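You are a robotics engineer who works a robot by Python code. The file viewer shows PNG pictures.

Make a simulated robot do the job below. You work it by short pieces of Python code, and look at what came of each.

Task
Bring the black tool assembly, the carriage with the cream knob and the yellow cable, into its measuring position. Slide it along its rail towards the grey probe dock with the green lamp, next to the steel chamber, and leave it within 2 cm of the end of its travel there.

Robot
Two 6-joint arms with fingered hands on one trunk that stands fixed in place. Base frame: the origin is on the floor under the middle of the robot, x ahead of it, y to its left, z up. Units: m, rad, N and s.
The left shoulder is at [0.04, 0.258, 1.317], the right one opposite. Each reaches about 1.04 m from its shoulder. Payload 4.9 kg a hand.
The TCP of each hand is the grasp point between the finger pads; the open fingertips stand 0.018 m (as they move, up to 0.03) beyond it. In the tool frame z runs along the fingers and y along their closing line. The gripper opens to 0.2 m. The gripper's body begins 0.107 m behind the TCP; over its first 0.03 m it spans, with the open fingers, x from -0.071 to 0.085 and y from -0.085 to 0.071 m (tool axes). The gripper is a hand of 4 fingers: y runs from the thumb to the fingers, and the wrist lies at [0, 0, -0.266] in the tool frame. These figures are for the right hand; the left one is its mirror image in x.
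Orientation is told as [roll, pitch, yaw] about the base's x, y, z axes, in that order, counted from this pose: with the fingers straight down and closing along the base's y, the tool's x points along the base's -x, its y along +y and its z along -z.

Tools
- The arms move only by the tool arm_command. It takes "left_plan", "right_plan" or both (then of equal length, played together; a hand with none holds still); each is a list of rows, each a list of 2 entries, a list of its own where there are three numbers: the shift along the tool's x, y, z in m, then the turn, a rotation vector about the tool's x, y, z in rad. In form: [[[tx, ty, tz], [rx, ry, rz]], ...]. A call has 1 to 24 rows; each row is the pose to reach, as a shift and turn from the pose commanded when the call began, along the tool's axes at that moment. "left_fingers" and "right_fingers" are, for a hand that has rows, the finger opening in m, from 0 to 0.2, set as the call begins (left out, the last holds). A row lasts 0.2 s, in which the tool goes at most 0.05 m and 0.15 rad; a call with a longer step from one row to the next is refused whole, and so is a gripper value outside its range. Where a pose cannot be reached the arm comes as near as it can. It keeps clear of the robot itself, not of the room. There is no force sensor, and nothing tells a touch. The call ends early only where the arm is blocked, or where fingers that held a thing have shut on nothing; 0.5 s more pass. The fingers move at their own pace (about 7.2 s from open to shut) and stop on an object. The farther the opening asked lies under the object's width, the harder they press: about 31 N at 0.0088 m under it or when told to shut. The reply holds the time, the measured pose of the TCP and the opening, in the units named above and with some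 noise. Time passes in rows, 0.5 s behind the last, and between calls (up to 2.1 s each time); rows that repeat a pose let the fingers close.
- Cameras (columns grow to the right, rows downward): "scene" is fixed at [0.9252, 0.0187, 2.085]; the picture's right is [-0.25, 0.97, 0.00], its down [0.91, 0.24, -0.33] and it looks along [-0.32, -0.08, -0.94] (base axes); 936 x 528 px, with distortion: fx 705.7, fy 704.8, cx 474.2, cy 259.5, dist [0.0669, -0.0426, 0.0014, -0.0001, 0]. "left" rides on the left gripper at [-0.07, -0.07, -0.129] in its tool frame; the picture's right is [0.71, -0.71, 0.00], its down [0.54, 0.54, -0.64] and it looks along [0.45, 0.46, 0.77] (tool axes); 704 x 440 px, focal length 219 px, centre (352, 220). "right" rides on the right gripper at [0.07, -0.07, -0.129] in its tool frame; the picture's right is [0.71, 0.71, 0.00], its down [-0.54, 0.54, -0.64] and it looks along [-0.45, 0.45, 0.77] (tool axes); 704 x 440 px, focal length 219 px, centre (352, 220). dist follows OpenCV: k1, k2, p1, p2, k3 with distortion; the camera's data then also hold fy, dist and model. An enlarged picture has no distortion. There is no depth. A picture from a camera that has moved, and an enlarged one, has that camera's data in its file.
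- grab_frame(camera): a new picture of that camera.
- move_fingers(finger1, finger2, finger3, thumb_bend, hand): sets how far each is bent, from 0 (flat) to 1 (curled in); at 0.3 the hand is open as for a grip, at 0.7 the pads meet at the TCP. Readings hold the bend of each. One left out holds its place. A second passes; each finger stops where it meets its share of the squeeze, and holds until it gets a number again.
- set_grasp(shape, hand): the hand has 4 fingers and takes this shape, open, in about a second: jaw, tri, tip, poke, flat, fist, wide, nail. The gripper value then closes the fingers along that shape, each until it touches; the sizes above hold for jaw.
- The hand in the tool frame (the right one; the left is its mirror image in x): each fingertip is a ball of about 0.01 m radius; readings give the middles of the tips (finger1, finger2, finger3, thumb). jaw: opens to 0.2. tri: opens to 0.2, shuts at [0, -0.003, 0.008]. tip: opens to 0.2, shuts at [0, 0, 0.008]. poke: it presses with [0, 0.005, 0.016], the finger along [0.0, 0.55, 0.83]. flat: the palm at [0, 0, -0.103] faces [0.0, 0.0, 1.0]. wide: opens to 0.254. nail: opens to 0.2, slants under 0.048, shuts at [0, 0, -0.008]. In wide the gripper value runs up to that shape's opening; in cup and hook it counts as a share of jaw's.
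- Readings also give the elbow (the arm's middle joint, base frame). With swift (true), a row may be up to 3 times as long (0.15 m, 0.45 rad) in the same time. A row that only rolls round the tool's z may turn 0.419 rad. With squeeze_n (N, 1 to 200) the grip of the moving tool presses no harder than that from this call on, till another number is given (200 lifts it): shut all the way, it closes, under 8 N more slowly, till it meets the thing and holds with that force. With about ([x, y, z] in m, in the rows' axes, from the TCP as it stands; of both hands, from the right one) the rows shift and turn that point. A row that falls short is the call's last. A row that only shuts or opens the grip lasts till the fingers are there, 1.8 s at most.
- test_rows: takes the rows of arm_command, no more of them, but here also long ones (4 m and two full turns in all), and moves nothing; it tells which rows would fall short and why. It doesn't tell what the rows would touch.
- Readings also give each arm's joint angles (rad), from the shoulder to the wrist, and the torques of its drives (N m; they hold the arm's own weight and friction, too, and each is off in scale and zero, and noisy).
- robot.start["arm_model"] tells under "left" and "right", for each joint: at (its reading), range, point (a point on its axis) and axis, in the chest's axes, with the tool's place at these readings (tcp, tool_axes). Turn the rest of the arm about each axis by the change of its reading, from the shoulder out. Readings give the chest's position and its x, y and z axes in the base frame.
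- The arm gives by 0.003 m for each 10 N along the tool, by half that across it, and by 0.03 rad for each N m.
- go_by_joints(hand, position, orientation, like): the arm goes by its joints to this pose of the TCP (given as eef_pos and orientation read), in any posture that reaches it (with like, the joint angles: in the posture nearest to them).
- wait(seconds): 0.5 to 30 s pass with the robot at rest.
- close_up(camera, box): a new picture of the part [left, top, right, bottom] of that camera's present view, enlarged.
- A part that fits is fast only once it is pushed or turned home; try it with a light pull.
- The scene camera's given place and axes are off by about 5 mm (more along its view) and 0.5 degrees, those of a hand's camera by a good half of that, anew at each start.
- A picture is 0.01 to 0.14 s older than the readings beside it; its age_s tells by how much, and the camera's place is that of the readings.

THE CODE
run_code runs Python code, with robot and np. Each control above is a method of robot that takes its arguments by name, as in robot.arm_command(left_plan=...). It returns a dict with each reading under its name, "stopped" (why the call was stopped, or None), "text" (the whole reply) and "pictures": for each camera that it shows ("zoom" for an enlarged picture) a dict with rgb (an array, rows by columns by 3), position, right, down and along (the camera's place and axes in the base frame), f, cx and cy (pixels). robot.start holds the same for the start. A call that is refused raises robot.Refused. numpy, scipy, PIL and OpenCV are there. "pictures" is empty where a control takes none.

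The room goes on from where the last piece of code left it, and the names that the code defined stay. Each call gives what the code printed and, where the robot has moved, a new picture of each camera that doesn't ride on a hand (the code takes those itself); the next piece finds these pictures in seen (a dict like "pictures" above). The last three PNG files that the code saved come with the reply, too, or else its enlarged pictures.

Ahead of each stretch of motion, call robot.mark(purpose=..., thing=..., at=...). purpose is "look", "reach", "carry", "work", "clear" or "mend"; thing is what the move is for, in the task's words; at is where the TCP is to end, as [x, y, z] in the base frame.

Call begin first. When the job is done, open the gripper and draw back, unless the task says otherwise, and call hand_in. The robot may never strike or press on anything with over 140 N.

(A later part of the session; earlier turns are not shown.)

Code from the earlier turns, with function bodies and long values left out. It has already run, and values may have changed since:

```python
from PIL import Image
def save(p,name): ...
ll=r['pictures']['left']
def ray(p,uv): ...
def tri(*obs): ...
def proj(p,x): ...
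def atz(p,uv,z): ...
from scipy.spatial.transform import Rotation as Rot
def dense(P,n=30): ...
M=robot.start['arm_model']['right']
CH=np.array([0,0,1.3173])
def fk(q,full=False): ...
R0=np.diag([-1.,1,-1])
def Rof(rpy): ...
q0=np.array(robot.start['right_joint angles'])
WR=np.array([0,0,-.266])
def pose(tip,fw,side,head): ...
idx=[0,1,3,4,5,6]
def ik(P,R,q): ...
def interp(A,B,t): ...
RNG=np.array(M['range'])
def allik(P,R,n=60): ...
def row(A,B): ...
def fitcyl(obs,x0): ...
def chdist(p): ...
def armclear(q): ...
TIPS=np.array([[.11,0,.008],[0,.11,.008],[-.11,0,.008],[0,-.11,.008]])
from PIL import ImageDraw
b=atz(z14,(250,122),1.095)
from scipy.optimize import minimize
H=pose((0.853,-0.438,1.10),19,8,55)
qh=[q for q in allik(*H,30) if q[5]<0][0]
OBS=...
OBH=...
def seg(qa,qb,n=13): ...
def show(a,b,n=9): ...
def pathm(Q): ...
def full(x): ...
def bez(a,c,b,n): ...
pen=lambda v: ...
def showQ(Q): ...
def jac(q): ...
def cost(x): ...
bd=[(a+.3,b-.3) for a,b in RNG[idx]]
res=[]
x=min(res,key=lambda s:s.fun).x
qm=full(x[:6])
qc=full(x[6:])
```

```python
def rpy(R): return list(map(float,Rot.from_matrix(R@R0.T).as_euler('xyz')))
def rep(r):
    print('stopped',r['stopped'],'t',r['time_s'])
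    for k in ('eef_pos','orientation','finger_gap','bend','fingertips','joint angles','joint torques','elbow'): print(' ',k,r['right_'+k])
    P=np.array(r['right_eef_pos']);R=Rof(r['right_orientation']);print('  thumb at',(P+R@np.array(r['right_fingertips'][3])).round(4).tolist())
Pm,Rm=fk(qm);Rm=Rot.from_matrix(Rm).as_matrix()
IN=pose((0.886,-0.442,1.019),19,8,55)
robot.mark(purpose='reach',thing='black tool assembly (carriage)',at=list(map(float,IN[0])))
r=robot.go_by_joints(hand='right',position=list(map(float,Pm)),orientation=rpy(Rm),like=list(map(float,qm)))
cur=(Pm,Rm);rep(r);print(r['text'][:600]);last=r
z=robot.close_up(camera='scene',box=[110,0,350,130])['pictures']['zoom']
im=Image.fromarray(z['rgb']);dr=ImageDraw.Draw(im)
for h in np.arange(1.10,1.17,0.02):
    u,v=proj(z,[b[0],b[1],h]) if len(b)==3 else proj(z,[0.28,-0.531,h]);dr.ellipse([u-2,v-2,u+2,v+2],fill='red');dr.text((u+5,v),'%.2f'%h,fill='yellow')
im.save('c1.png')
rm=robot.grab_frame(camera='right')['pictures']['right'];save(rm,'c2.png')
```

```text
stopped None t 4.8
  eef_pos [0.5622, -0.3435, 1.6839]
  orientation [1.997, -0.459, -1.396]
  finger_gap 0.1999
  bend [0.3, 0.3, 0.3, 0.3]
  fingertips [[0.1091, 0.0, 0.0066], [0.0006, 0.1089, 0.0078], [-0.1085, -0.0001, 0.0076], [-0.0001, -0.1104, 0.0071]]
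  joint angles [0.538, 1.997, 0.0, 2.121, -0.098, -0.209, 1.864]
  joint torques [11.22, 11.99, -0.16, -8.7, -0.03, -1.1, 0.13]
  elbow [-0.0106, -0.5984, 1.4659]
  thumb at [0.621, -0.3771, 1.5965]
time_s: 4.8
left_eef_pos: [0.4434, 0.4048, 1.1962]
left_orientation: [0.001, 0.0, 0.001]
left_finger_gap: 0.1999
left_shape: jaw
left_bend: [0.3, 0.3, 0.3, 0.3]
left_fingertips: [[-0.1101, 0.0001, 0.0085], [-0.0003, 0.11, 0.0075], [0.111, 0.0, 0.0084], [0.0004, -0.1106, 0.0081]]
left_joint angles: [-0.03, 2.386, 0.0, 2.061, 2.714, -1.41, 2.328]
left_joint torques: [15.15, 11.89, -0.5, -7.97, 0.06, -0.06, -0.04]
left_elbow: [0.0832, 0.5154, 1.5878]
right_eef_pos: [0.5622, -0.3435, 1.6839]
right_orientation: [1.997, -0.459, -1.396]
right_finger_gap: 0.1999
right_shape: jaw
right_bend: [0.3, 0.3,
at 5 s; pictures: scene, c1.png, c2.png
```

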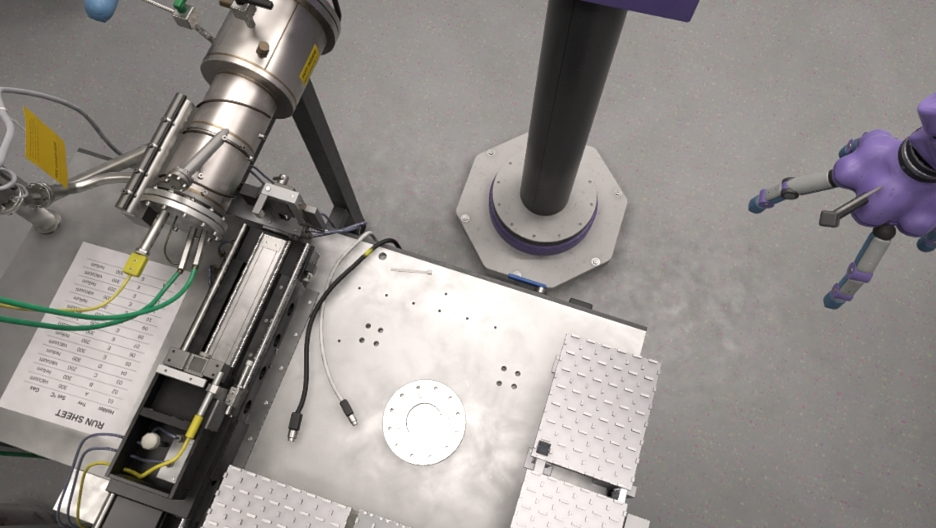

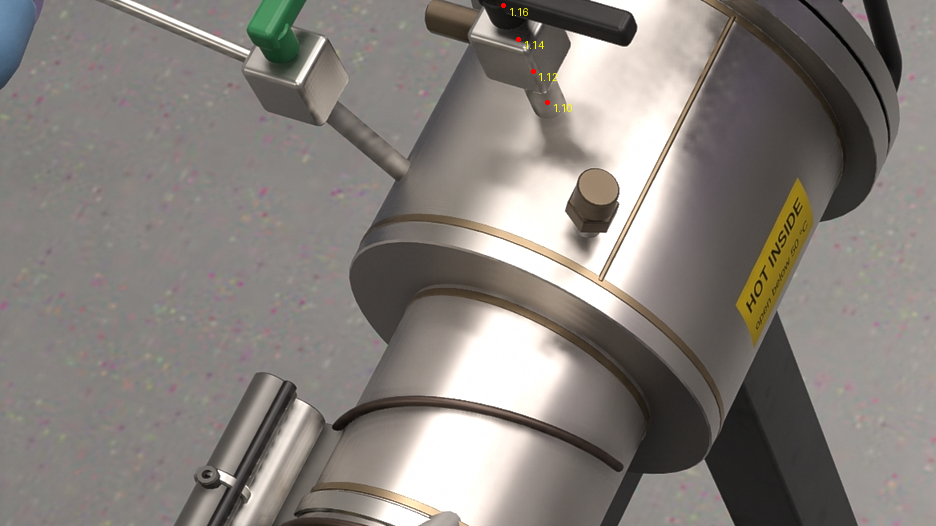

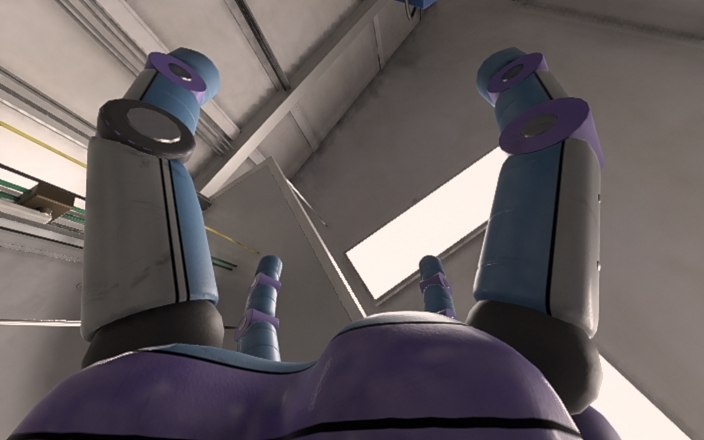

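```python
q1=np.array(last['right_joint angles']);print('fk check',fk(q1)[0])
def devs(a,b,n=21):
    Q=np.linspace(a,b,n);Ps=np.array([fk(q)[0] for q in Q]);return np.linalg.norm(Ps-np.linspace(Ps[0],Ps[-1],n),axis=1)
for q in allik(Pm,Rm,80): print(q,'dist to like',np.linalg.norm(q-qm).round(2),np.abs(q-qm).max().round(2),'dev line',pathm(np.linspace(q0,q,21))[2].max().round(3),'dev lerp',devs(q0,q).max().round(3))
print('green valve',[atz(z,(275,35),h) for h in (1.12,1.15,1.18)],'black handle end',atz(z,(625,20),1.168))
OBS=np.vstack([np.linspace([0.28,-0.54,1.172],[0.285,-0.475,1.172],5),np.linspace([0.33,-0.63,1.165],[0.28,-0.63,1.165],3),np.linspace([0.32,-0.64,1.14],[0.31,-0.8,1.14],4),[[0.19,-0.524,1.115],[0.13,-0.52,1.13]]])
def cost(x):
    qm=full(x[:6]);c=0
    for k,Q in enumerate((np.linspace(q1,qm,13),np.linspace(qm,qh,6))):
        l,rot,dev,cl,ch,ym=pathm(Q)
        c+=l+0.1*rot+0.05*np.linalg.norm(np.diff(Q,axis=0),axis=1).sum()+900*pen(0.135-cl)+300*pen(0.078-ch)+300*pen(-0.60-ym)
    return c+300*pen(devs(q1,qm,9)-0.15)
bd=[(a+.3,b-.3) for a,b in RNG[idx]];bd[1]=(0,0.52);bd[4]=(-2.5,-0.7);bd[2]=(0.6,2.2)
res=[]
for x0 in ([1.75,0.45,1.2,1.3,-1.8,0],[1.75,0.5,1.6,1.8,-2.3,0.3],[1.75,0.5,1.2,0.3,-1.3,0.5]):
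    s=minimize(cost,x0,method='L-BFGS-B',bounds=bd,options=dict(maxiter=40,maxfun=500));res.append(s);print(s.fun,s.x)
qm2=full(min(res,key=lambda s:s.fun).x)
showQ(np.linspace(q1,qm2,13));print(devs(q1,qm2));showQ(np.linspace(qm2,qh,6))
```

```text
fk check [ 0.563 -0.343  1.683]
[ 0.936  1.151  0.     2.123 -2.31   0.837  2.94 ] dist to like 4.79 3.58 dev line 0.122 dev lerp 0.128
[ 0.537  1.991  0.     2.123 -0.091 -0.216  1.853] dist to like 2.39 1.62 dev line 0.133 dev lerp 0.133
[ 0.936  1.15   0.     2.123  1.268 -0.837  0.237] dist to like 0.0 0.0 dev line 0.171 dev lerp 0.233
green valve [array([ 0.29 , -0.641,  1.12 ]), array([ 0.309, -0.621,  1.15 ]), array([ 0.329, -0.6  ,  1.18 ])] black handle end [ 0.28  -0.477  1.168]
2.006039545970574 [ 1.667  0.52   2.158  0.836 -1.857  0.138]
1.992083036152994 [ 1.659  0.52   2.2    0.891 -1.98   0.348]
1.990560741659334 [ 1.659  0.52   2.2    0.855 -1.99   0.406]
[np.float64(0.413), np.float64(1.381), array([0.   , 0.028, 0.052, 0.073, 0.093, 0.109, 0.119, 0.121, 0.114, 0.098, 0.073, 0.04 , 0.   ]), array([0.299, 0.279, 0.255, 0.23 , 0.205, 0.183, 0.17 , 0.153, 0.132, 0.133, 0.151, 0.175, 0.206]), array([0.474, 0.485, 0.495, 0.501, 0.504, 0.505, 0.503, 0.504, 0.508, 0.517, 0.534, 0.559, 0.591]), array([-0.394, -0.4  , -0.409, -0.442, -0.471, -0.494, -0.509, -0.514, -0.509, -0.495, -0.471, -0.44 , -0.404])]
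  tcp [ 0.563 -0.343  1.683] z [0.864 0.341 0.37 ] y [-0.477  0.324  0.817] elbow [-0.011 -0.598  1.467] wrist [ 0.333 -0.434  1.585]
  tcp [ 0.534 -0.375  1.735] z [0.807 0.245 0.538] y [-0.591  0.311  0.745] elbow [ 0.001 -0.614  1.426] wrist [ 0.319 -0.44   1.592]
  tcp [ 0.503 -0.409  1.775] z [0.739 0.13  0.661] y [-0.664  0.31   0.681] elbow [ 0.02  -0.625  1.389] wrist [ 0.307 -0.443  1.599]
  tcp [ 0.474 -0.442  1.802] z [0.673 0.007 0.74 ] y [-0.704  0.315  0.637] elbow [ 0.047 -0.631  1.356] wrist [ 0.296 -0.444  1.606]
  tcp [ 0.449 -0.471  1.82 ] z [ 0.62  -0.113  0.777] y [-0.718  0.319  0.619] elbow [ 0.08  -0.63   1.328] wrist [ 0.285 -0.441  1.613]
  tcp [ 0.43  -0.494  1.829] z [ 0.586 -0.219  0.78 ] y [-0.713  0.319  0.625] elbow [ 0.117 -0.625  1.307] wrist [ 0.274 -0.436  1.622]
  tcp [ 0.415 -0.509  1.834] z [ 0.575 -0.303  0.76 ] y [-0.693  0.313  0.65 ] elbow [ 0.157 -0.613  1.294] wrist [ 0.263 -0.429  1.632]
  tcp [ 0.406 -0.514  1.836] z [ 0.586 -0.361  0.726] y [-0.661  0.305  0.685] elbow [ 0.198 -0.596  1.289] wrist [ 0.25  -0.419  1.643]
  tcp [ 0.398 -0.509  1.838] z [ 0.613 -0.389  0.688] y [-0.619  0.303  0.724] elbow [ 0.239 -0.575  1.293] wrist [ 0.236 -0.406  1.655]
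  tcp [ 0.392 -0.495  1.841] z [ 0.652 -0.387  0.653] y [-0.571  0.316  0.758] elbow [ 0.277 -0.548  1.304] wrist [ 0.219 -0.392  1.667]
  tcp [ 0.383 -0.471  1.846] z [ 0.694 -0.358  0.625] y [-0.521  0.351  0.778] elbow [ 0.311 -0.517  1.323] wrist [ 0.199 -0.376  1.68 ]
  tcp [ 0.371 -0.44   1.853] z [ 0.732 -0.306  0.608] y [-0.473  0.413  0.778] elbow [ 0.339 -0.482  1.348] wrist [ 0.176 -0.359  1.692]
  tcp [ 0.353 -0.404  1.862] z [ 0.763 -0.239  0.601] y [-0.433  0.502  0.749] elbow [ 0.36  -0.443  1.378] wrist [ 0.15  -0.34   1.702]
[0.    0.029 0.055 0.079 0.1   0.118 0.132 0.143 0.15  0.154 0.155 0.152 0.146 0.137 0.124 0.109 0.092 0.072 0.05  0.026 0.   ]
[np.float64(1.0), np.float64(1.792), array([0.   , 0.116, 0.182, 0.187, 0.125, 0.   ]), array([0.206, 0.194, 0.184, 0.178, 0.176, 0.179]), array([0.591, 0.485, 0.388, 0.311, 0.17 , 0.1  ]), array([-0.404, -0.433, -0.443, -0.432, -0.401, -0.353])]
  tcp [ 0.353 -0.404  1.862] z [ 0.763 -0.239  0.601] y [-0.433  0.502  0.749] elbow [ 0.36  -0.443  1.378] wrist [ 0.15  -0.34   1.702]
  tcp [ 0.526 -0.433  1.817] z [ 0.928 -0.213  0.306] y [-0.158  0.519  0.84 ] elbow [ 0.375 -0.422  1.351] wrist [ 0.279 -0.376  1.736]
  tcp [ 0.687 -0.443  1.712] z [ 0.988 -0.15  -0.024] y [0.105 0.558 0.823] elbow [ 0.386 -0.401  1.321] wrist [ 0.424 -0.403  1.719]
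  tcp [ 0.814 -0.432  1.556] z [ 0.935 -0.06  -0.35 ] y [0.31  0.62  0.721] elbow [ 0.394 -0.378  1.29 ] wrist [ 0.565 -0.416  1.649]
  tcp [ 0.888 -0.401  1.363] z [ 0.773  0.043 -0.634] y [0.43  0.699 0.572] elbow [ 0.397 -0.355  1.259] wrist [ 0.683 -0.412  1.531]
  tcp [ 0.899 -0.353  1.153] z [ 0.521  0.147 -0.841] y [0.459 0.783 0.421] elbow [ 0.396 -0.332  1.227] wrist [ 0.761 -0.392  1.376]
at 5 s; pictures: none, as the robot has not moved
```

```python
def cost(x):
    qm=full(x[:6]);qc=full(x[6:]);c=0
    for k,Q in enumerate((np.linspace(q1,qm,9),np.array(bez(qm,qc,qh,9)))):
        l,rot,dev,cl,ch,ym=pathm(Q)
        c+=l+0.1*rot+0.05*np.linalg.norm(np.diff(Q,axis=0),axis=1).sum()+900*pen(0.138-cl)+300*pen(0.078-ch)+300*pen(-0.60-ym)
    return c+300*pen(devs(q1,qm,7)-0.13)
bd=[(a+.3,b-.3) for a,b in RNG[idx]];bd[1]=(0,1.1);bd[4]=(-2.5,-0.7);bd[2]=(0.6,2.2)
res=[]
for x0 in ([1.4,0.87,1.65,1.6,-1.7,0.2, 1.5,0.5,1.2,1.3,-1.9,-0.2],[1.2,1.1,1.85,1.4,-1.3,0.4, 1.6,0.7,1.4,1.5,-1.9,-0.2]):
    s=minimize(cost,x0,method='L-BFGS-B',bounds=bd+bd,options=dict(maxiter=40,maxfun=800));res.append(s);print(s.fun,s.x)
x=min(res,key=lambda s:s.fun).x;qm2=full(x[:6]);qc=full(x[6:])
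showQ(np.linspace(q1,qm2,7));print(devs(q1,qm2));showQ(bez(qm2,qc,qh,9))
Pm,Rm=fk(qm2);Rm=Rot.from_matrix(Rm).as_matrix()
for q in allik(Pm,Rm,60): print(q,'dist to like',np.linalg.norm(q-qm2).round(2),'dev lerp',devs(q1,q).max().round(3))
```

```text
1.4770500065565835 [ 1.14   1.1    2.115  1.146 -1.11   0.278  1.674  0.935  1.869  2.406 -2.228 -0.031]
1.4703869164587857 [ 1.137  1.1    2.137  1.118 -1.157  0.531  1.676  0.942  1.828  2.529 -2.272  0.132]
[np.float64(0.21), np.float64(0.737), array([0.   , 0.009, 0.025, 0.052, 0.058, 0.04 , 0.   ]), array([0.299, 0.274, 0.245, 0.212, 0.183, 0.163, 0.136]), array([0.474, 0.476, 0.469, 0.457, 0.449, 0.452, 0.473]), array([-0.394, -0.403, -0.422, -0.448, -0.455, -0.439, -0.399])]
  tcp [ 0.563 -0.343  1.683] z [0.864 0.341 0.37 ] y [-0.477  0.324  0.817] elbow [-0.011 -0.598  1.467] wrist [ 0.333 -0.434  1.585]
  tcp [ 0.539 -0.384  1.73 ] z [0.821 0.224 0.525] y [-0.57   0.283  0.771] elbow [ 0.006 -0.617  1.419] wrist [ 0.321 -0.443  1.591]
  tcp [ 0.521 -0.422  1.756] z [0.793 0.097 0.601] y [-0.603  0.26   0.754] elbow [ 0.032 -0.628  1.374] wrist [ 0.311 -0.448  1.596]
  tcp [ 0.513 -0.448  1.764] z [ 0.793 -0.     0.609] y [-0.591  0.243  0.77 ] elbow [ 0.068 -0.631  1.336] wrist [ 0.302 -0.448  1.602]
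  tcp [ 0.513 -0.455  1.762] z [ 0.821 -0.04   0.57 ] y [-0.547  0.236  0.803] elbow [ 0.111 -0.626  1.306] wrist [ 0.295 -0.445  1.61 ]
  tcp [ 0.516 -0.439  1.755] z [ 0.861 -0.006  0.509] y [-0.491  0.253  0.834] elbow [ 0.158 -0.612  1.286] wrist [ 0.288 -0.437  1.62 ]
  tcp [ 0.516 -0.399  1.75 ] z [0.891 0.1   0.444] y [-0.451  0.312  0.836] elbow [ 0.207 -0.591  1.276] wrist [ 0.279 -0.425  1.632]
[0.    0.017 0.032 0.046 0.058 0.069 0.078 0.085 0.09  0.093 0.095 0.094 0.091 0.086 0.08  0.071 0.06  0.048 0.034 0.018 0.   ]
[np.float64(0.766), np.float64(1.555), array([0.   , 0.008, 0.013, 0.027, 0.058, 0.095, 0.119, 0.098, 0.   ]), array([0.136, 0.137, 0.138, 0.139, 0.142, 0.138, 0.138, 0.15 , 0.179]), array([0.473, 0.456, 0.439, 0.416, 0.383, 0.347, 0.286, 0.167, 0.1  ]), array([-0.399, -0.409, -0.436, -0.463, -0.486, -0.497, -0.484, -0.439, -0.353])]
  tcp [ 0.516 -0.399  1.75 ] z [0.891 0.1   0.444] y [-0.451  0.312  0.836] elbow [ 0.207 -0.591  1.276] wrist [ 0.279 -0.425  1.632]
  tcp [ 0.519 -0.405  1.737] z [0.948 0.165 0.272] y [-0.313  0.341  0.886] elbow [ 0.226 -0.582  1.291] wrist [ 0.268 -0.449  1.665]
  tcp [ 0.529 -0.41   1.726] z [0.96  0.247 0.133] y [-0.226  0.402  0.888] elbow [ 0.249 -0.569  1.303] wrist [ 0.274 -0.476  1.69 ]
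  tcp [ 0.555 -0.42   1.712] z [0.949 0.316 0.023] y [-0.174  0.462  0.869] elbow [ 0.274 -0.55   1.311] wrist [ 0.303 -0.503  1.706]
  tcp [ 0.607 -0.431  1.687] z [ 0.93  0.36 -0.08] y [-0.123  0.508  0.852] elbow [ 0.303 -0.525  1.313] wrist [ 0.36  -0.526  1.708]
  tcp [ 0.686 -0.437  1.634] z [ 0.905  0.374 -0.203] y [-0.036  0.544  0.839] elbow [ 0.333 -0.491  1.308] wrist [ 0.446 -0.537  1.688]
  tcp [ 0.782 -0.431  1.534] z [ 0.857  0.353 -0.376] y [0.111 0.586 0.803] elbow [ 0.362 -0.448  1.293] wrist [ 0.554 -0.524  1.634]
  tcp [ 0.867 -0.403  1.372] z [ 0.743  0.287 -0.605] y [0.304 0.66  0.687] elbow [ 0.385 -0.395  1.265] wrist [ 0.669 -0.479  1.533]
  tcp [ 0.899 -0.353  1.153] z [ 0.521  0.147 -0.841] y [0.459 0.783 0.421] elbow [ 0.396 -0.332  1.227] wrist [ 0.761 -0.392  1.376]
[ 0.704  2.041  0.     2.137  0.562 -0.464  1.455] dist to like 1.65 dev lerp 0.009
[ 0.704  2.042  0.     2.137 -2.815  0.463 -1.92 ] dist to like 5.02 dev lerp 0.076
[ 1.137  1.1    0.     2.137  1.118 -1.157  0.531] dist to like 0.0 dev lerp 0.095
at 5 s; pictures: none, as the robot has not moved
```

```python
for qq in ([1.42,0.85,1.6,1.55,-1.75,0.25],[1.5,0.78,1.45,1.5,-1.7,0.2],[1.55,0.72,1.3,1.45,-1.7,0.2],[1.42,0.85,1.6,1.8,-1.9,0.25],[1.6,0.66,1.2,1.45,-1.7,0.2]):
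    q=full(qq);l,rot,dev,cl,ch,ym=pathm(np.linspace(q1,q,25));l2,rot2,dev2,cl2,ch2,ym2=pathm(np.linspace(q,qh,15))
    P,R,pts,_=fk(q,True)
    print(qq,'len %.2f %.2f dev %.3f cl %.3f %.3f ymin %.2f'%(l,l2,devs(q1,q).max(),cl.min(),cl2.min(),ym.min()),'tcp',P,'z',R[:,2],'elbow',pts[3])
```

```text
[1.42, 0.85, 1.6, 1.55, -1.75, 0.25] len 0.59 0.67 dev 0.247 cl 0.132 0.121 ymin -0.66 tcp [ 0.624 -0.512  1.7  ] z [ 0.987  0.161 -0.016] elbow [ 0.288 -0.538  1.313]
[1.5, 0.78, 1.45, 1.5, -1.7, 0.2] len 0.67 0.68 dev 0.279 cl 0.136 0.137 ymin -0.70 tcp [ 0.653 -0.527  1.722] z [0.982 0.189 0.017] elbow [ 0.307 -0.521  1.331]
[1.55, 0.72, 1.3, 1.45, -1.7, 0.2] len 0.77 0.65 dev 0.317 cl 0.137 0.149 ymin -0.75 tcp [ 0.693 -0.543  1.709] z [ 0.98   0.195 -0.03 ] elbow [ 0.321 -0.504  1.344]
[1.42, 0.85, 1.6, 1.8, -1.9, 0.25] len 0.61 0.65 dev 0.260 cl 0.132 0.121 ymin -0.66 tcp [ 0.611 -0.466  1.672] z [ 0.935  0.334 -0.123] elbow [ 0.288 -0.538  1.313]
[1.6, 0.66, 1.2, 1.45, -1.7, 0.2] len 0.85 0.63 dev 0.348 cl 0.138 0.160 ymin -0.77 tcp [ 0.718 -0.526  1.71 ] z [ 0.966  0.256 -0.042] elbow [ 0.334 -0.487  1.359]
at 5 s; pictures: none, as the robot has not moved
```

```python
cand=full([1.16,1.1,2.05,1.4,-1.45,0.42])
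l,rot,dev,cl,ch,ym=pathm(np.linspace(q1,cand,25));dv=devs(q1,cand).max();print(l,dv,cl.min(),fk(cand)[0])
if dv<0.155 and cl.min()>0.134: qm2=cand
Pm,Rm=fk(qm2);Rm=Rot.from_matrix(Rm).as_matrix();print(qm2)
r=robot.go_by_joints(hand='right',position=list(map(float,Pm)),orientation=rpy(Rm),like=list(map(float,qm2)))
cur=(Pm,Rm);rep(r);last=r
```

```text
0.30851977956292514 0.13446900659360234 0.13891709426896212 [ 0.552 -0.431  1.689]
[ 1.16  1.1   0.    2.05  1.4  -1.45  0.42]
stopped None t 7.9
  eef_pos [0.5515, -0.4334, 1.6888]
  orientation [1.756, -0.425, -1.565]
  finger_gap 0.1999
  bend [0.3, 0.3, 0.3, 0.3]
  fingertips [[0.1091, 0.0, 0.0066], [0.0006, 0.1089, 0.0078], [-0.1085, -0.0001, 0.0076], [-0.0001, -0.1104, 0.0071]]
  joint angles [0.675, 2.037, 0.0, 2.051, 1.347, -0.503, 0.648]
  joint torques [8.51, 11.17, -0.09, -9.03, -0.53, 0.84, 0.14]
  elbow [-0.0369, -0.5922, 1.4676]
  thumb at [0.5791, -0.4775, 1.5912]
at 8 s; pictures: scene
```

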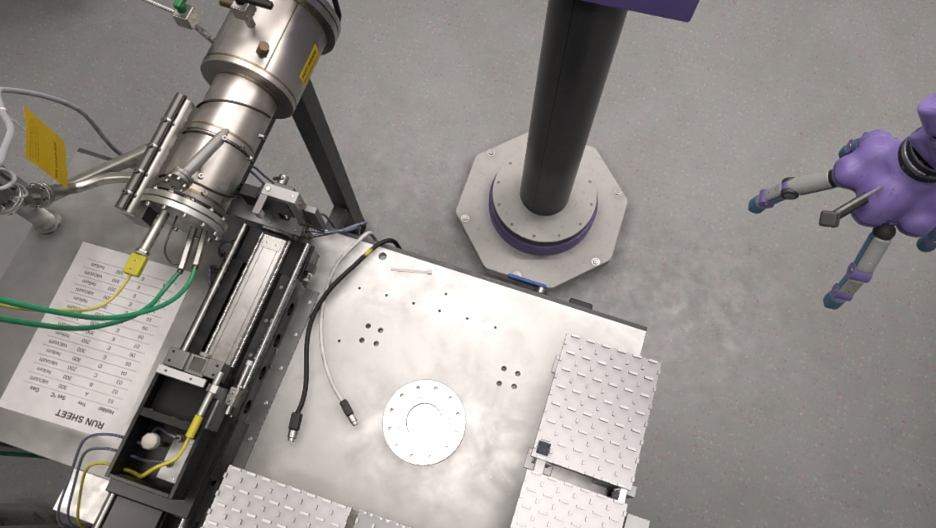

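```python
print(last['text'][-700:]);print(last.keys())
q1=np.array(last['right_joint angles'])
def cost(x):
    qm=full(x[:6]);c=0
    for k,Q in enumerate((np.linspace(q1,qm,15),np.linspace(qm,qh,6))):
        l,rot,dev,cl,ch,ym=pathm(Q)
        c+=l+0.1*rot+0.05*np.linalg.norm(np.diff(Q,axis=0),axis=1).sum()+2000*pen(0.135-cl)+300*pen(0.078-ch)+300*pen(-0.62-ym)
    return c+600*pen(devs(q1,qm,9)-0.175)
bd=[(a+.2,b-.2) for a,b in RNG[idx]];bd[1]=(0,0.52);bd[4]=(-2.6,-0.7);bd[2]=(0.6,2.25)
res=[]
for x0 in ([1.66,0.5,2.1,1.3,-2.4,0.3],[1.7,0.5,1.8,1.8,-2.3,0.3]):
    s=minimize(cost,x0,method='L-BFGS-B',bounds=bd,options=dict(maxiter=40,maxfun=500));res.append(s);print(s.fun,s.x)
qm3=full(min(res,key=lambda s:s.fun).x)
showQ(np.linspace(q1,qm3,13));print(devs(q1,qm3));showQ(np.linspace(qm3,qh,6))
Pm,Rm=fk(qm3);Rm=Rot.from_matrix(Rm).as_matrix()
for q in allik(Pm,Rm,60): print(q,'dist to like',np.linalg.norm(q-qm3).round(2),'dev lerp',devs(q1,q).max().round(3))
print(robot.test_rows(right_plan=[row(cur,(Pm,Rm))])['text'])
print(robot.test_rows(right_plan=[row(cur,H)])['text'])
```

```text
61, 2.714, -1.41, 2.328]
left_joint torques: [14.38, 12.29, -1.01, -8.43, 0.08, 0.19, -0.1]
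left_elbow: [0.0803, 0.5133, 1.5866]
right_eef_pos: [0.5515, -0.4334, 1.6888]
right_orientation: [1.756, -0.425, -1.565]
right_finger_gap: 0.1999
right_shape: jaw
right_bend: [0.3, 0.3, 0.3, 0.3]
right_fingertips: [[0.1091, 0.0, 0.0066], [0.0006, 0.1089, 0.0078], [-0.1085, -0.0001, 0.0076], [-0.0001, -0.1104, 0.0071]]
right_joint angles: [0.675, 2.037, 0.0, 2.051, 1.347, -0.503, 0.648]
right_joint torques: [8.51, 11.17, -0.09, -9.03, -0.53, 0.84, 0.14]
right_elbow: [-0.0369, -0.5922, 1.4676]
chest position: [0.0008, 0.0003, 1.3173]
chest axes: [[1.0, 0.0, 0.0], [0.0, 1.0, 0.0002], [0.0, -0.0002, 1.0]]
dict_keys(['stopped', 'text', 'time_s', 'left_eef_pos', 'left_orientation', 'left_finger_gap', 'left_shape', 'left_bend', 'left_fingertips', 'left_joint angles', 'left_joint torques', 'left_elbow', 'right_eef_pos', 'right_orientation', 'right_finger_gap', 'right_shape', 'right_bend', 'right_fingertips', 'right_joint angles', 'right_joint torques', 'right_elbow', 'chest position', 'chest axes', 'pictures'])
1.3784618446538661 [ 1.621  0.52   1.791  1.465 -2.512  0.355]
1.3784618444434744 [ 1.621  0.52   1.791  1.465 -2.512  0.355]
[np.float64(0.274), np.float64(0.793), array([0.   , 0.038, 0.071, 0.097, 0.115, 0.125, 0.126, 0.12 , 0.108, 0.088, 0.064, 0.034, 0.   ]), array([0.305, 0.285, 0.262, 0.237, 0.212, 0.191, 0.177, 0.16 , 0.139, 0.135, 0.149, 0.169, 0.197]), array([0.395, 0.374, 0.356, 0.34 , 0.326, 0.317, 0.311, 0.312, 0.318, 0.331, 0.352, 0.379, 0.413]), array([-0.432, -0.47 , -0.502, -0.528, -0.546, -0.556, -0.558, -0.552, -0.539, -0.52 , -0.496, -0.468, -0.436])]
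  tcp [ 0.552 -0.432  1.689] z [0.983 0.082 0.167] y [-0.186  0.405  0.895] elbow [-0.039 -0.592  1.469] wrist [ 0.291 -0.453  1.644]
  tcp [ 0.544 -0.47   1.698] z [0.983 0.007 0.184] y [-0.172  0.392  0.904] elbow [-0.021 -0.61   1.43 ] wrist [ 0.283 -0.472  1.649]
  tcp [ 0.538 -0.502  1.701] z [ 0.982 -0.056  0.183] y [-0.149  0.375  0.915] elbow [ 0.004 -0.623  1.395] wrist [ 0.277 -0.487  1.652]
  tcp [ 0.535 -0.528  1.699] z [ 0.98  -0.105  0.168] y [-0.12   0.357  0.926] elbow [ 0.034 -0.63   1.363] wrist [ 0.274 -0.5    1.654]
  tcp [ 0.535 -0.546  1.695] z [ 0.98  -0.139  0.141] y [-0.086  0.343  0.935] elbow [ 0.07  -0.631  1.337] wrist [ 0.275 -0.509  1.657]
  tcp [ 0.538 -0.556  1.689] z [ 0.982 -0.158  0.107] y [-0.048  0.335  0.941] elbow [ 0.11  -0.626  1.316] wrist [ 0.277 -0.514  1.661]
  tcp [ 0.543 -0.558  1.684] z [ 0.984 -0.163  0.067] y [-0.008  0.338  0.941] elbow [ 0.152 -0.615  1.303] wrist [ 0.282 -0.514  1.667]
  tcp [ 0.55  -0.552  1.682] z [ 0.987 -0.157  0.027] y [0.031 0.354 0.935] elbow [ 0.194 -0.599  1.297] wrist [ 0.287 -0.51   1.675]
  tcp [ 0.556 -0.539  1.682] z [ 0.99  -0.142 -0.013] y [0.067 0.387 0.92 ] elbow [ 0.235 -0.577  1.298] wrist [ 0.293 -0.501  1.686]
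  tcp [ 0.561 -0.52   1.687] z [ 0.991 -0.123 -0.049] y [0.098 0.436 0.895] elbow [ 0.274 -0.55   1.306] wrist [ 0.298 -0.487  1.7  ]
  tcp [ 0.564 -0.496  1.696] z [ 0.992 -0.103 -0.079] y [0.12  0.5   0.857] elbow [ 0.309 -0.519  1.321] wrist [ 0.3   -0.468  1.717]
  tcp [ 0.563 -0.468  1.71 ] z [ 0.991 -0.086 -0.102] y [0.133 0.578 0.805] elbow [ 0.339 -0.483  1.341] wrist [ 0.299 -0.445  1.737]
  tcp [ 0.558 -0.436  1.728] z [ 0.99  -0.074 -0.116] y [0.136 0.663 0.736] elbow [ 0.362 -0.443  1.366] wrist [ 0.295 -0.416  1.759]
[0.    0.024 0.046 0.066 0.083 0.097 0.109 0.117 0.123 0.126 0.127 0.124 0.12  0.112 0.103 0.091 0.076 0.06  0.042 0.022 0.   ]
[np.float64(0.708), np.float64(0.945), array([0.   , 0.056, 0.089, 0.093, 0.064, 0.   ]), array([0.197, 0.187, 0.179, 0.175, 0.174, 0.179]), array([0.413, 0.356, 0.323, 0.226, 0.128, 0.1  ]), array([-0.436, -0.434, -0.425, -0.408, -0.384, -0.353])]
  tcp [ 0.558 -0.436  1.728] z [ 0.99  -0.074 -0.116] y [0.136 0.663 0.736] elbow [ 0.362 -0.443  1.366] wrist [ 0.295 -0.416  1.759]
  tcp [ 0.662 -0.434  1.659] z [ 0.955 -0.004 -0.298] y [0.227 0.656 0.72 ] elbow [ 0.376 -0.422  1.341] wrist [ 0.408 -0.433  1.738]
  tcp [ 0.756 -0.425  1.565] z [ 0.885  0.056 -0.462] y [0.313 0.663 0.68 ] elbow [ 0.386 -0.401  1.313] wrist [ 0.521 -0.44   1.687]
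  tcp [ 0.832 -0.408  1.445] z [ 0.787  0.102 -0.608] y [0.387 0.687 0.615] elbow [ 0.393 -0.378  1.285] wrist [ 0.622 -0.435  1.607]
  tcp [ 0.881 -0.384  1.306] z [ 0.665  0.132 -0.735] y [0.439 0.727 0.527] elbow [ 0.397 -0.355  1.256] wrist [ 0.705 -0.419  1.501]
  tcp [ 0.899 -0.353  1.153] z [ 0.521  0.147 -0.841] y [0.459 0.783 0.421] elbow [ 0.396 -0.332  1.227] wrist [ 0.761 -0.392  1.376]
[ 1.621  0.52   0.     1.791  1.465 -2.512  0.355] dist to like 0.0 dev lerp 0.127
[1.621 0.52  0.    1.791 2.619 2.512 1.509] dist to like 5.28 dev lerp 0.418
right hand would fall short: row 1 (row 1: joint 2 at its end (1 is at the shoulder); short by 0.006 m and 0.052 rad; another posture of the arm reaches the last pose)
right fingertips at the last pose, as now bent (base frame): [[0.563, -0.355, 1.654], [0.58, -0.364, 1.807], [0.568, -0.518, 1.8], [0.551, -0.51, 1.646]]
right hand would fall short: row 1 (row 1: joint 4 at its end (1 is at the shoulder); short by 0.322 m and 0.611 rad; another posture of the arm reaches the last pose)
right fingertips at the last pose, as now bent (base frame): [[0.825, -0.286, 1.109], [0.953, -0.267, 1.192], [0.982, -0.418, 1.183], [0.853, -0.438, 1.1]]
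at 8 s; pictures: scene
```

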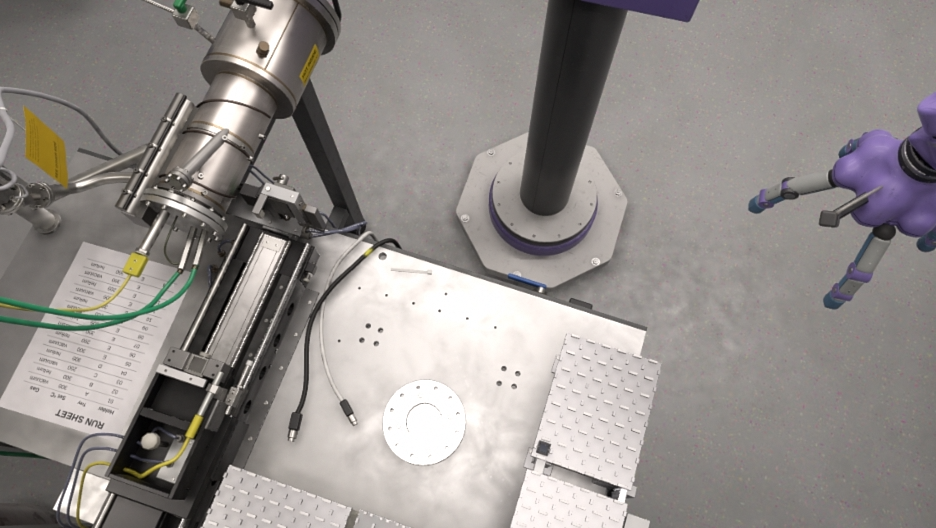

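```python
qm3=full([1.73,0.42,1.62,1.4,-2.55,0.3])
l,rot,dev,cl,ch,ym=pathm(np.linspace(q1,qm3,31));dv=devs(q1,qm3).max()
Pm,Rm=fk(qm3);Rm=Rot.from_matrix(Rm).as_matrix()
zmin=min(fk(q)[0][2] for q in np.linspace(q1,qm3,31));print(l,dv,cl.min(),Pm,zmin)
if dv<0.185 and cl.min()>0.134:
    try:
        r=robot.go_by_joints(hand='right',position=list(map(float,Pm)),orientation=rpy(Rm),like=list(map(float,qm3)))
        cur=(Pm,Rm);rep(r);last=r
    except robot.Refused as e: print('refused',e)
```

```text
0.3689794782439364 0.16632996863888933 0.1403811881083274 [ 0.581 -0.428  1.753] 1.6888870504523636
refused it found no way there; nothing moved
at 8 s; pictures: scene
```

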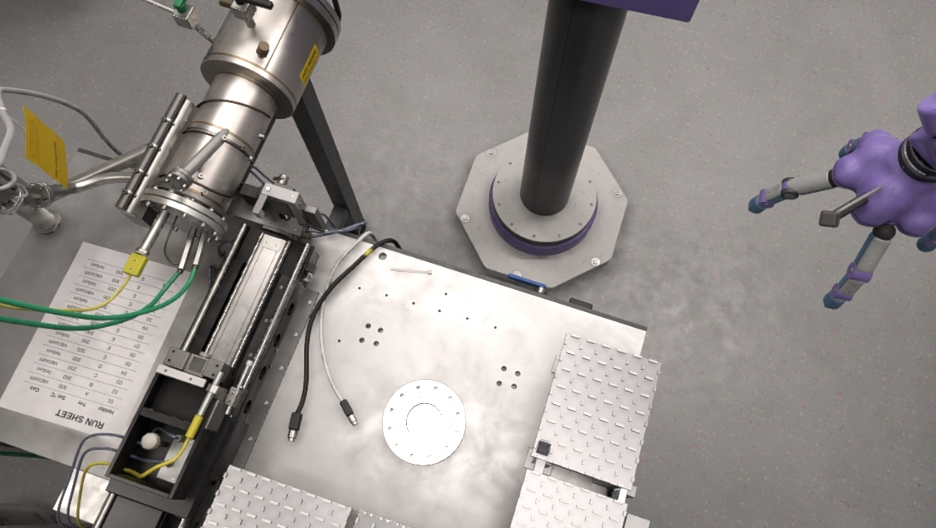

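```python
def fk_fast(q):
    R=np.eye(3);t=np.zeros(3);pts=[]
    for i in range(7):
        pts.append(R@PT[i]+t+CH)
        if i==2: continue
        a=q[i]-M['at'][i];K=KS[i];Ri=np.eye(3)+np.sin(a)*K+(1-np.cos(a))*K@K
        t=R@(PT[i]-Ri@PT[i])+t;R=R@Ri
    return R@np.array(M['tcp'])+t+CH,R@np.array(M['tool_axes']).T,np.array(pts)
PT=np.array(M['point']);KS=[]
for a in M['axis']:
    a=np.array(a)/max(np.linalg.norm(a),1e-9);KS.append(np.array([[0,-a[2],a[1]],[a[2],0,-a[0]],[-a[1],a[0],0]]))
cands=[];x0=[1.75,0.48,1.7,1.4,-2.55,0.3]
bd[1]=(0,0.48)
for CL in (0.16,0.18,0.20,0.225,0.25):
    def cost(x):
        qm=full(x[:6]);c=0
        for k,Q in enumerate((np.linspace(q1,qm,15),np.linspace(qm,qh,5))):
            l,rot,dev,cl,ch,ym=pathm(Q)
            c+=l+0.1*rot+0.05*np.linalg.norm(np.diff(Q,axis=0),axis=1).sum()+(4000*pen(CL-cl) if k==0 else 0)+300*pen(-0.62-ym)
        return c+900*pen(devs(q1,qm,7)-0.14)
    s=minimize(cost,x0,method='L-BFGS-B',bounds=bd,options=dict(maxiter=30,maxfun=300));x0=s.x;q=full(s.x);cands.append(q)
    l,rot,dev,cl,ch,ym=pathm(np.linspace(q1,q,31));P,R,pts=fk_fast(q)
    print(q,'len %.2f dev %.3f cl %.3f'%(l,devs(q1,q).max(),cl.min()),'tcp',P,'wrist',pts[5],'min elbow z',min(fk_fast(k)[2][3][2] for k in np.linspace(q1,q,31)).round(3))
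```

```text
[ 1.815  0.48   0.     1.727  1.492 -2.6    0.373] len 0.32 dev 0.140 cl 0.158 tcp [ 0.497 -0.436  1.804] wrist [ 0.232 -0.417  1.809] min elbow z 1.311
[ 1.983  0.48   0.     1.716  1.477 -2.6    0.377] len 0.37 dev 0.141 cl 0.179 tcp [ 0.412 -0.441  1.874] wrist [ 0.15  -0.419  1.836] min elbow z 1.322
[ 2.172  0.48   0.     1.707  1.462 -2.6    0.379] len 0.46 dev 0.141 cl 0.197 tcp [ 0.304 -0.446  1.933] wrist [ 0.053 -0.42   1.849] min elbow z 1.33
[ 2.767  0.48   0.     1.974  1.993 -2.6    0.82 ] len 0.80 dev 0.144 cl 0.213 tcp [-0.137 -0.28   1.887] wrist [-0.263 -0.372  1.672] min elbow z 1.345
[ 2.767  0.48   0.     1.974  1.993 -2.6    0.82 ] len 0.80 dev 0.144 cl 0.213 tcp [-0.137 -0.28   1.887] wrist [-0.263 -0.372  1.672] min elbow z 1.345
at 8 s; pictures: none, as the robot has not moved
```

```python
for q in cands[:3]:
    Pm,Rm=fk(q);Rm=Rot.from_matrix(Rm).as_matrix()
    try:
        r=robot.go_by_joints(hand='right',position=list(map(float,Pm)),orientation=rpy(Rm),like=list(map(float,q)))
        cur=(Pm,Rm);print('went',q);rep(r);last=r;break
    except robot.Refused as e: print('refused',q,e)
```

```text
refused [ 1.815  0.48   0.     1.727  1.492 -2.6    0.373] it found no way there; nothing moved
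refused [ 1.983  0.48   0.     1.716  1.477 -2.6    0.377] it found no way there; nothing moved
refused [ 2.172  0.48   0.     1.707  1.462 -2.6    0.379] it found no way there; nothing moved
at 8 s; pictures: scene
```

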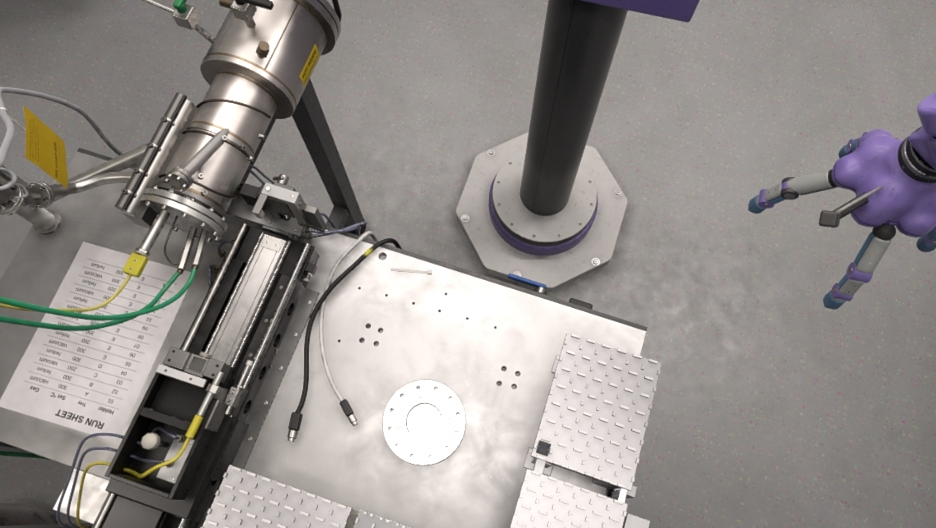

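```python
from scipy.ndimage import distance_transform_edt
mk=Image.new('L',(704,440),0);d_=ImageDraw.Draw(mk)
d_.polygon([(165,65),(200,52),(235,80),(215,150),(242,310),(245,255),(285,250),(285,310),(360,315),(385,350),(420,340),(415,255),(445,255),(462,310),(490,150),(470,75),(510,52),(542,70),(590,150),(585,350),(680,440),(95,440),(130,390),(115,170),(130,115)],fill=255)
free=np.asarray(mk)==0;free=free.copy();free[0]=free[-1]=False;free[:,0]=free[:,-1]=False;DT=distance_transform_edt(free)
PL=np.array(robot.start['left_eef_pos']);RL=Rof(robot.start['left_orientation']);WL=PL+RL@WR
def view(rv,pts):
    R=Rot.from_rotvec(rv).as_matrix();p=dict(position=WL+R@(ll['position']-WL),right=R@ll['right'],down=R@ll['down'],along=R@ll['along'],f=218.9,cx=352,cy=220)
    out=[]
    for x in pts:
        if (np.array(x)-p['position'])@p['along']<0.05: return -1,None
        u,v=proj(p,x)
        if not(0<=u<704 and 0<=v<440): return -1,None
        out.append((u,v,DT[int(v),int(u)]))
    return min(o[2] for o in out),np.array(out)
need=[(0.0,-0.63,1.42),(0.0,-0.55,1.02),(0.3,-0.5,1.36),(0.3,-0.45,1.02),(0.15,-0.6,1.2)]
rng=np.random.default_rng(1);S=rng.uniform(-1.7,1.7,(60000,3));S=S[np.argsort(np.linalg.norm(S,axis=1))]
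opts=[]
for pts in (need,need+[(0.58,-0.42,1.03),(0.65,-0.42,1.05)]):
    n=0
    for rv in S[:32000]:
        m,o=view(rv,pts)
        if m>8:
            R=Rot.from_rotvec(rv).as_matrix();B=(WL+R@(PL-WL),R@RL);opts.append(rv)
            print(rv,np.linalg.norm(rv).round(2),o[:,:2].round().tolist(),B[0]);print('   ',robot.test_rows(left_plan=[row((PL,RL),B)])['text'].split('\n')[0]);n+=1
            if n==3: break
p=robot.grab_frame(camera='right')['pictures']['right'];save(p,'c1.png')
```

```text
[-1.106 -0.066 -0.013] 1.11 [[562.0, 85.0], [441.0, 160.0], [494.0, 32.0], [389.0, 123.0], [465.0, 99.0]] [0.456 0.167 1.343]
    left hand would fall short: row 1 (row 1: joint 4 at its end (1 is at the shoulder); short by 0.243 m and 0.96 rad; another posture of the arm reaches the last pose)
[-1.154 -0.197 -0.206] 1.19 [[562.0, 47.0], [450.0, 152.0], [472.0, 17.0], [388.0, 129.0], [461.0, 88.0]] [0.457 0.16  1.358]
    left hand would fall short: row 1 (row 1: joint 4 at its end (1 is at the shoulder); short by 0.247 m and 0.995 rad; another posture of the arm reaches the last pose)
[-0.969  0.553  0.457] 1.21 [[475.0, 123.0], [370.0, 121.0], [479.0, 35.0], [350.0, 43.0], [419.0, 79.0]] [0.382 0.175 1.342]
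    left hand would fall short: row 1 (row 1: joint 4 at its end (1 is at the shoulder); short by 0.256 m and 1.1 rad; another posture of the arm reaches the last pose)
[-1.106 -0.066 -0.013] 1.11 [[562.0, 85.0], [441.0, 160.0], [494.0, 32.0], [389.0, 123.0], [465.0, 99.0], [325.0, 58.0], [309.0, 30.0]] [0.456 0.167 1.343]
    left hand would fall short: row 1 (row 1: joint 4 at its end (1 is at the shoulder); short by 0.243 m and 0.96 rad; another posture of the arm reaches the last pose)
[-1.154 -0.197 -0.206] 1.19 [[562.0, 47.0], [450.0, 152.0], [472.0, 17.0], [388.0, 129.0], [461.0, 88.0], [316.0, 85.0], [296.0, 65.0]] [0.457 0.16  1.358]
    left hand would fall short: row 1 (row 1: joint 4 at its end (1 is at the shoulder); short by 0.247 m and 0.995 rad; another posture of the arm reaches the last pose)
[-1.192 -0.107 -0.221] 1.22 [[525.0, 47.0], [425.0, 147.0], [443.0, 13.0], [365.0, 123.0], [434.0, 83.0], [288.0, 76.0], [267.0, 55.0]] [0.435 0.157 1.364]
    left hand would fall short: row 1 (row 1: joint 4 at its end (1 is at the shoulder); short by 0.257 m and 1.03 rad; another posture of the arm reaches the last pose)
at 8 s; pictures: scene, c1.png
```

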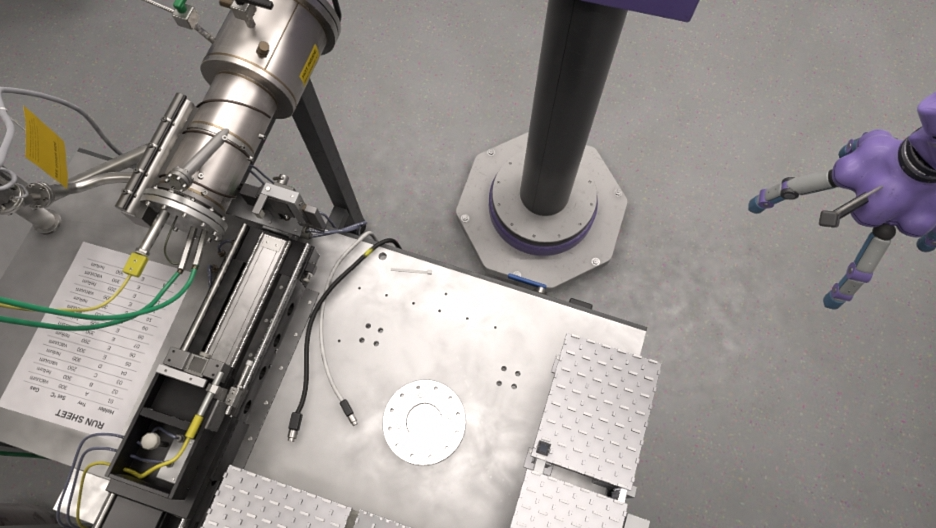

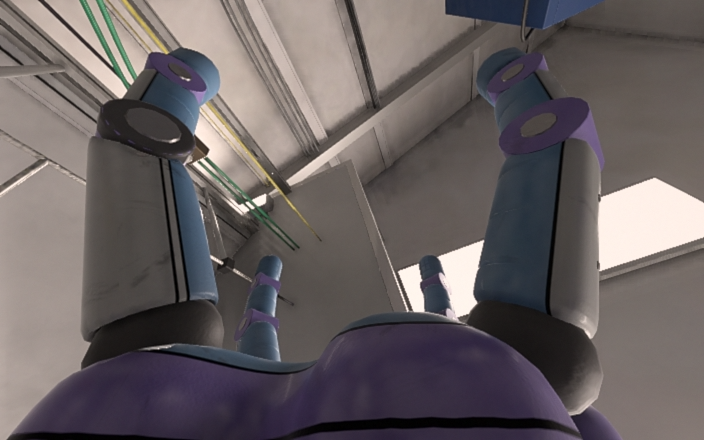

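```python
rup=p
print({k:v for k,v in p.items() if k!='rgb'})
for n,uv in [('green',(85,3)),('green',(125,85)),('green2',(105,3)),('green top',(298,247)),('yellow',(127,3)),('yellow top',(320,239)),('black',(42,3)),('black',(112,97)),('blue box',(448,12)),('blue box',(545,28)),('blue box',(600,2)),('pole',(215,240))]:
    o,d=ray(p,uv);print(n,d,'heading %.0f elev %.0f'%(np.degrees(np.arctan2(d[1],d[0])),np.degrees(np.arcsin(d[2]))))
for rv in ([-1.15,0,0],[-1.1,0.2,0.2]):
    R=Rot.from_rotvec(rv).as_matrix()
    for sh in ([0,0,0],[0,-0.05,0.08],[0,-0.1,0.12],[0.03,-0.1,0.08]):
        print(rv,sh,robot.test_rows(left_plan=[row((PL,RL),(PL+sh,R@RL))])['text'].split('\n')[0])
```

```text
{'position': array([ 0.438, -0.407,  1.575]), 'right': array([-0.136,  0.93 ,  0.341]), 'down': array([-0.73 , -0.327,  0.6  ]), 'along': array([ 0.67 , -0.168,  0.723]), 'f': 218.9, 'cx': 352.0, 'cy': 220.0, 'age_s': 0.019}
green [ 0.837 -0.525 -0.155] heading -32 elev -9
green [ 0.805 -0.594 -0.001] heading -36 elev -0
green2 [ 0.857 -0.495 -0.142] heading -30 elev -8
green top [ 0.591 -0.422  0.687] heading -35 elev 43
yellow [ 0.88  -0.458 -0.128] heading -28 elev -7
yellow top [ 0.618 -0.327  0.715] heading -28 elev 46
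black [ 0.794 -0.581 -0.178] heading -36 elev -10
black [ 0.775 -0.632  0.007] heading -39 elev 0
blue box [0.901 0.381 0.209] heading 23 elev 12
blue box [0.746 0.589 0.312] heading 38 elev 18
blue box [0.687 0.67  0.283] heading 44 elev 16
pole [ 0.582 -0.659  0.477] heading -49 elev 28
[-1.15, 0, 0] [0, 0, 0] left hand would fall short: row 1 (row 1: the arm can't take that pose from this posture; short by 0.001 m and 0.646 rad; no clear posture reaches the last pose from here; it does with the tool turned by [-0.192, 0.07, -0.175] rad about the base axes)
[-1.15, 0, 0] [0, -0.05, 0.08] left hand would fall short: row 1 (row 1: joint 4 at its end (1 is at the shoulder); short by 0.068 m and 0.82 rad; no clear posture reaches the last pose from here; it does with the tool turned by [-0.192, 0.07, -0.175] rad about the base axes)
[-1.15, 0, 0] [0, -0.1, 0.12] left hand would fall short: row 1 (row 1: joint 4 at its end (1 is at the shoulder); short by 0.125 m and 0.908 rad; no clear posture reaches the last pose from here; it does with the tool turned by [-0.192, 0.07, -0.175] rad about the base axes)
[-1.15, 0, 0] [0.03, -0.1, 0.08] left hand would fall short: row 1 (row 1: joint 4 at its end (1 is at the shoulder); short by 0.105 m and 0.908 rad; another posture of the arm reaches the last pose)
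[-1.1, 0.2, 0.2] [0, 0, 0] left hand would fall short: row 1 (row 1: joint 4 at its end (1 is at the shoulder); short by 0.002 m and 0.768 rad; no clear posture reaches the last pose from here; it does with the tool turned by [-0.227, 0.07, -0.105] rad about the base axes)
[-1.1, 0.2, 0.2] [0, -0.05, 0.08] left hand would fall short: row 1 (row 1: joint 4 at its end (1 is at the shoulder); short by 0.078 m and 0.925 rad; no clear posture reaches the last pose from here; it does with the tool turned by [-0.227, 0.07, -0.105] rad about the base axes)
[-1.1, 0.2, 0.2] [0, -0.1, 0.12] left hand would fall short: row 1 (row 1: joint 4 at its end (1 is at the shoulder); short by 0.134 m and 0.977 rad; another posture of the arm reaches the last pose)
[-1.1, 0.2, 0.2] [0.03, -0.1, 0.08] left hand would fall short: row 1 (row 1: joint 4 at its end (1 is at the shoulder); short by 0.113 m and 0.977 rad; another posture of the arm reaches the last pose)
at 8 s; pictures: scene
```

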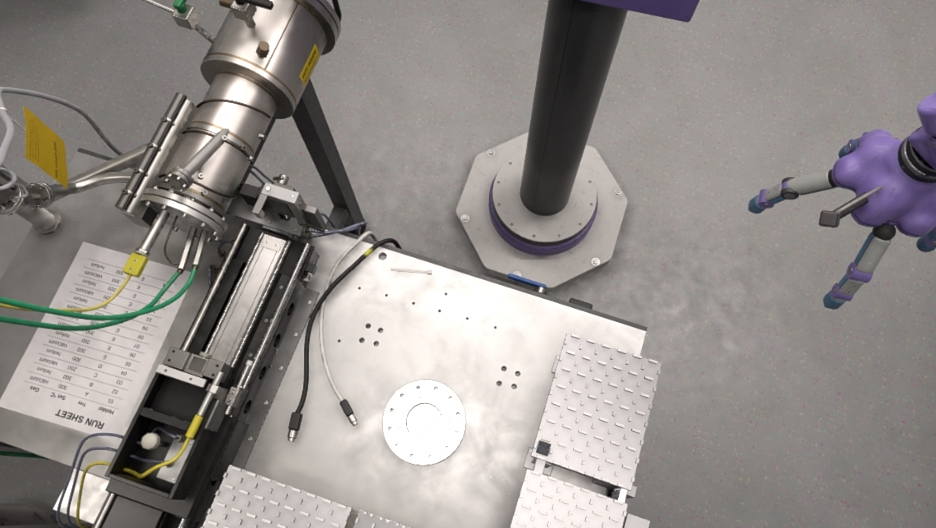

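```python
ML=robot.start['arm_model']['left'];PTL=np.array(ML['point']);KL=[]
for a in ML['axis']:
    a=np.array(a)/max(np.linalg.norm(a),1e-9);KL.append(np.array([[0,-a[2],a[1]],[a[2],0,-a[0]],[-a[1],a[0],0]]))
def fkl(q):
    R=np.eye(3);t=np.zeros(3)
    for i in idx:
        a=q[i]-ML['at'][i];K=KL[i];Ri=np.eye(3)+np.sin(a)*K+(1-np.cos(a))*K@K
        t=R@(PTL[i]-Ri@PTL[i])+t;R=R@Ri
    return R@np.array(ML['tcp'])+t+CH,R@np.array(ML['tool_axes']).T
CL_=RL.T@np.c_[ll['right'],ll['down'],ll['along']];cl_=RL.T@(ll['position']-PL);NEED=np.array(need)
def viewq(q):
    P,R=fkl(q);X=(NEED-(P+R@cl_))@(R@CL_)
    if X[:,2].min()<.05: return -1,None
    uv=X[:,:2]/X[:,2:]*218.9+[352,220]
    if uv.min()<0 or uv[:,0].max()>=704 or uv[:,1].max()>=440: return -1,None
    return DT[uv[:,1].astype(int),uv[:,0].astype(int)].min(),uv
ql0=np.array(ML['at']);rng=np.random.default_rng(2)
S=ql0+rng.normal(size=(300000,7))*[0.2,0.25,0,0.2,0.8,1.1,0.8]
S=S[np.all((S>=RNG[:,0]+[.1,.1,0,.1,.1,.1,.1])&(S<=RNG[:,1]-[.1,.1,0,.1,.1,.1,.1]),axis=1)]
S=S[np.argsort(np.linalg.norm((S-ql0)*[2,2,0,2,1,1,.6],axis=1))];found=[]
for q in S:
    m,uv=viewq(q)
    if m>8:
        P,R=fkl(q);Ps=np.array([fkl(k)[0] for k in np.linspace(ql0,q,11)])
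        print(q,P,'z',R[:,2],'rot %.2f'%Rot.from_matrix(RL.T@R).magnitude(),'dev %.2f'%np.linalg.norm(Ps-np.linspace(Ps[0],Ps[-1],11),axis=1).max(),uv.round().tolist());found.append(q)
        if len(found)>=8: break
```

```text
at 8 s; pictures: none, as the robot has not moved
```

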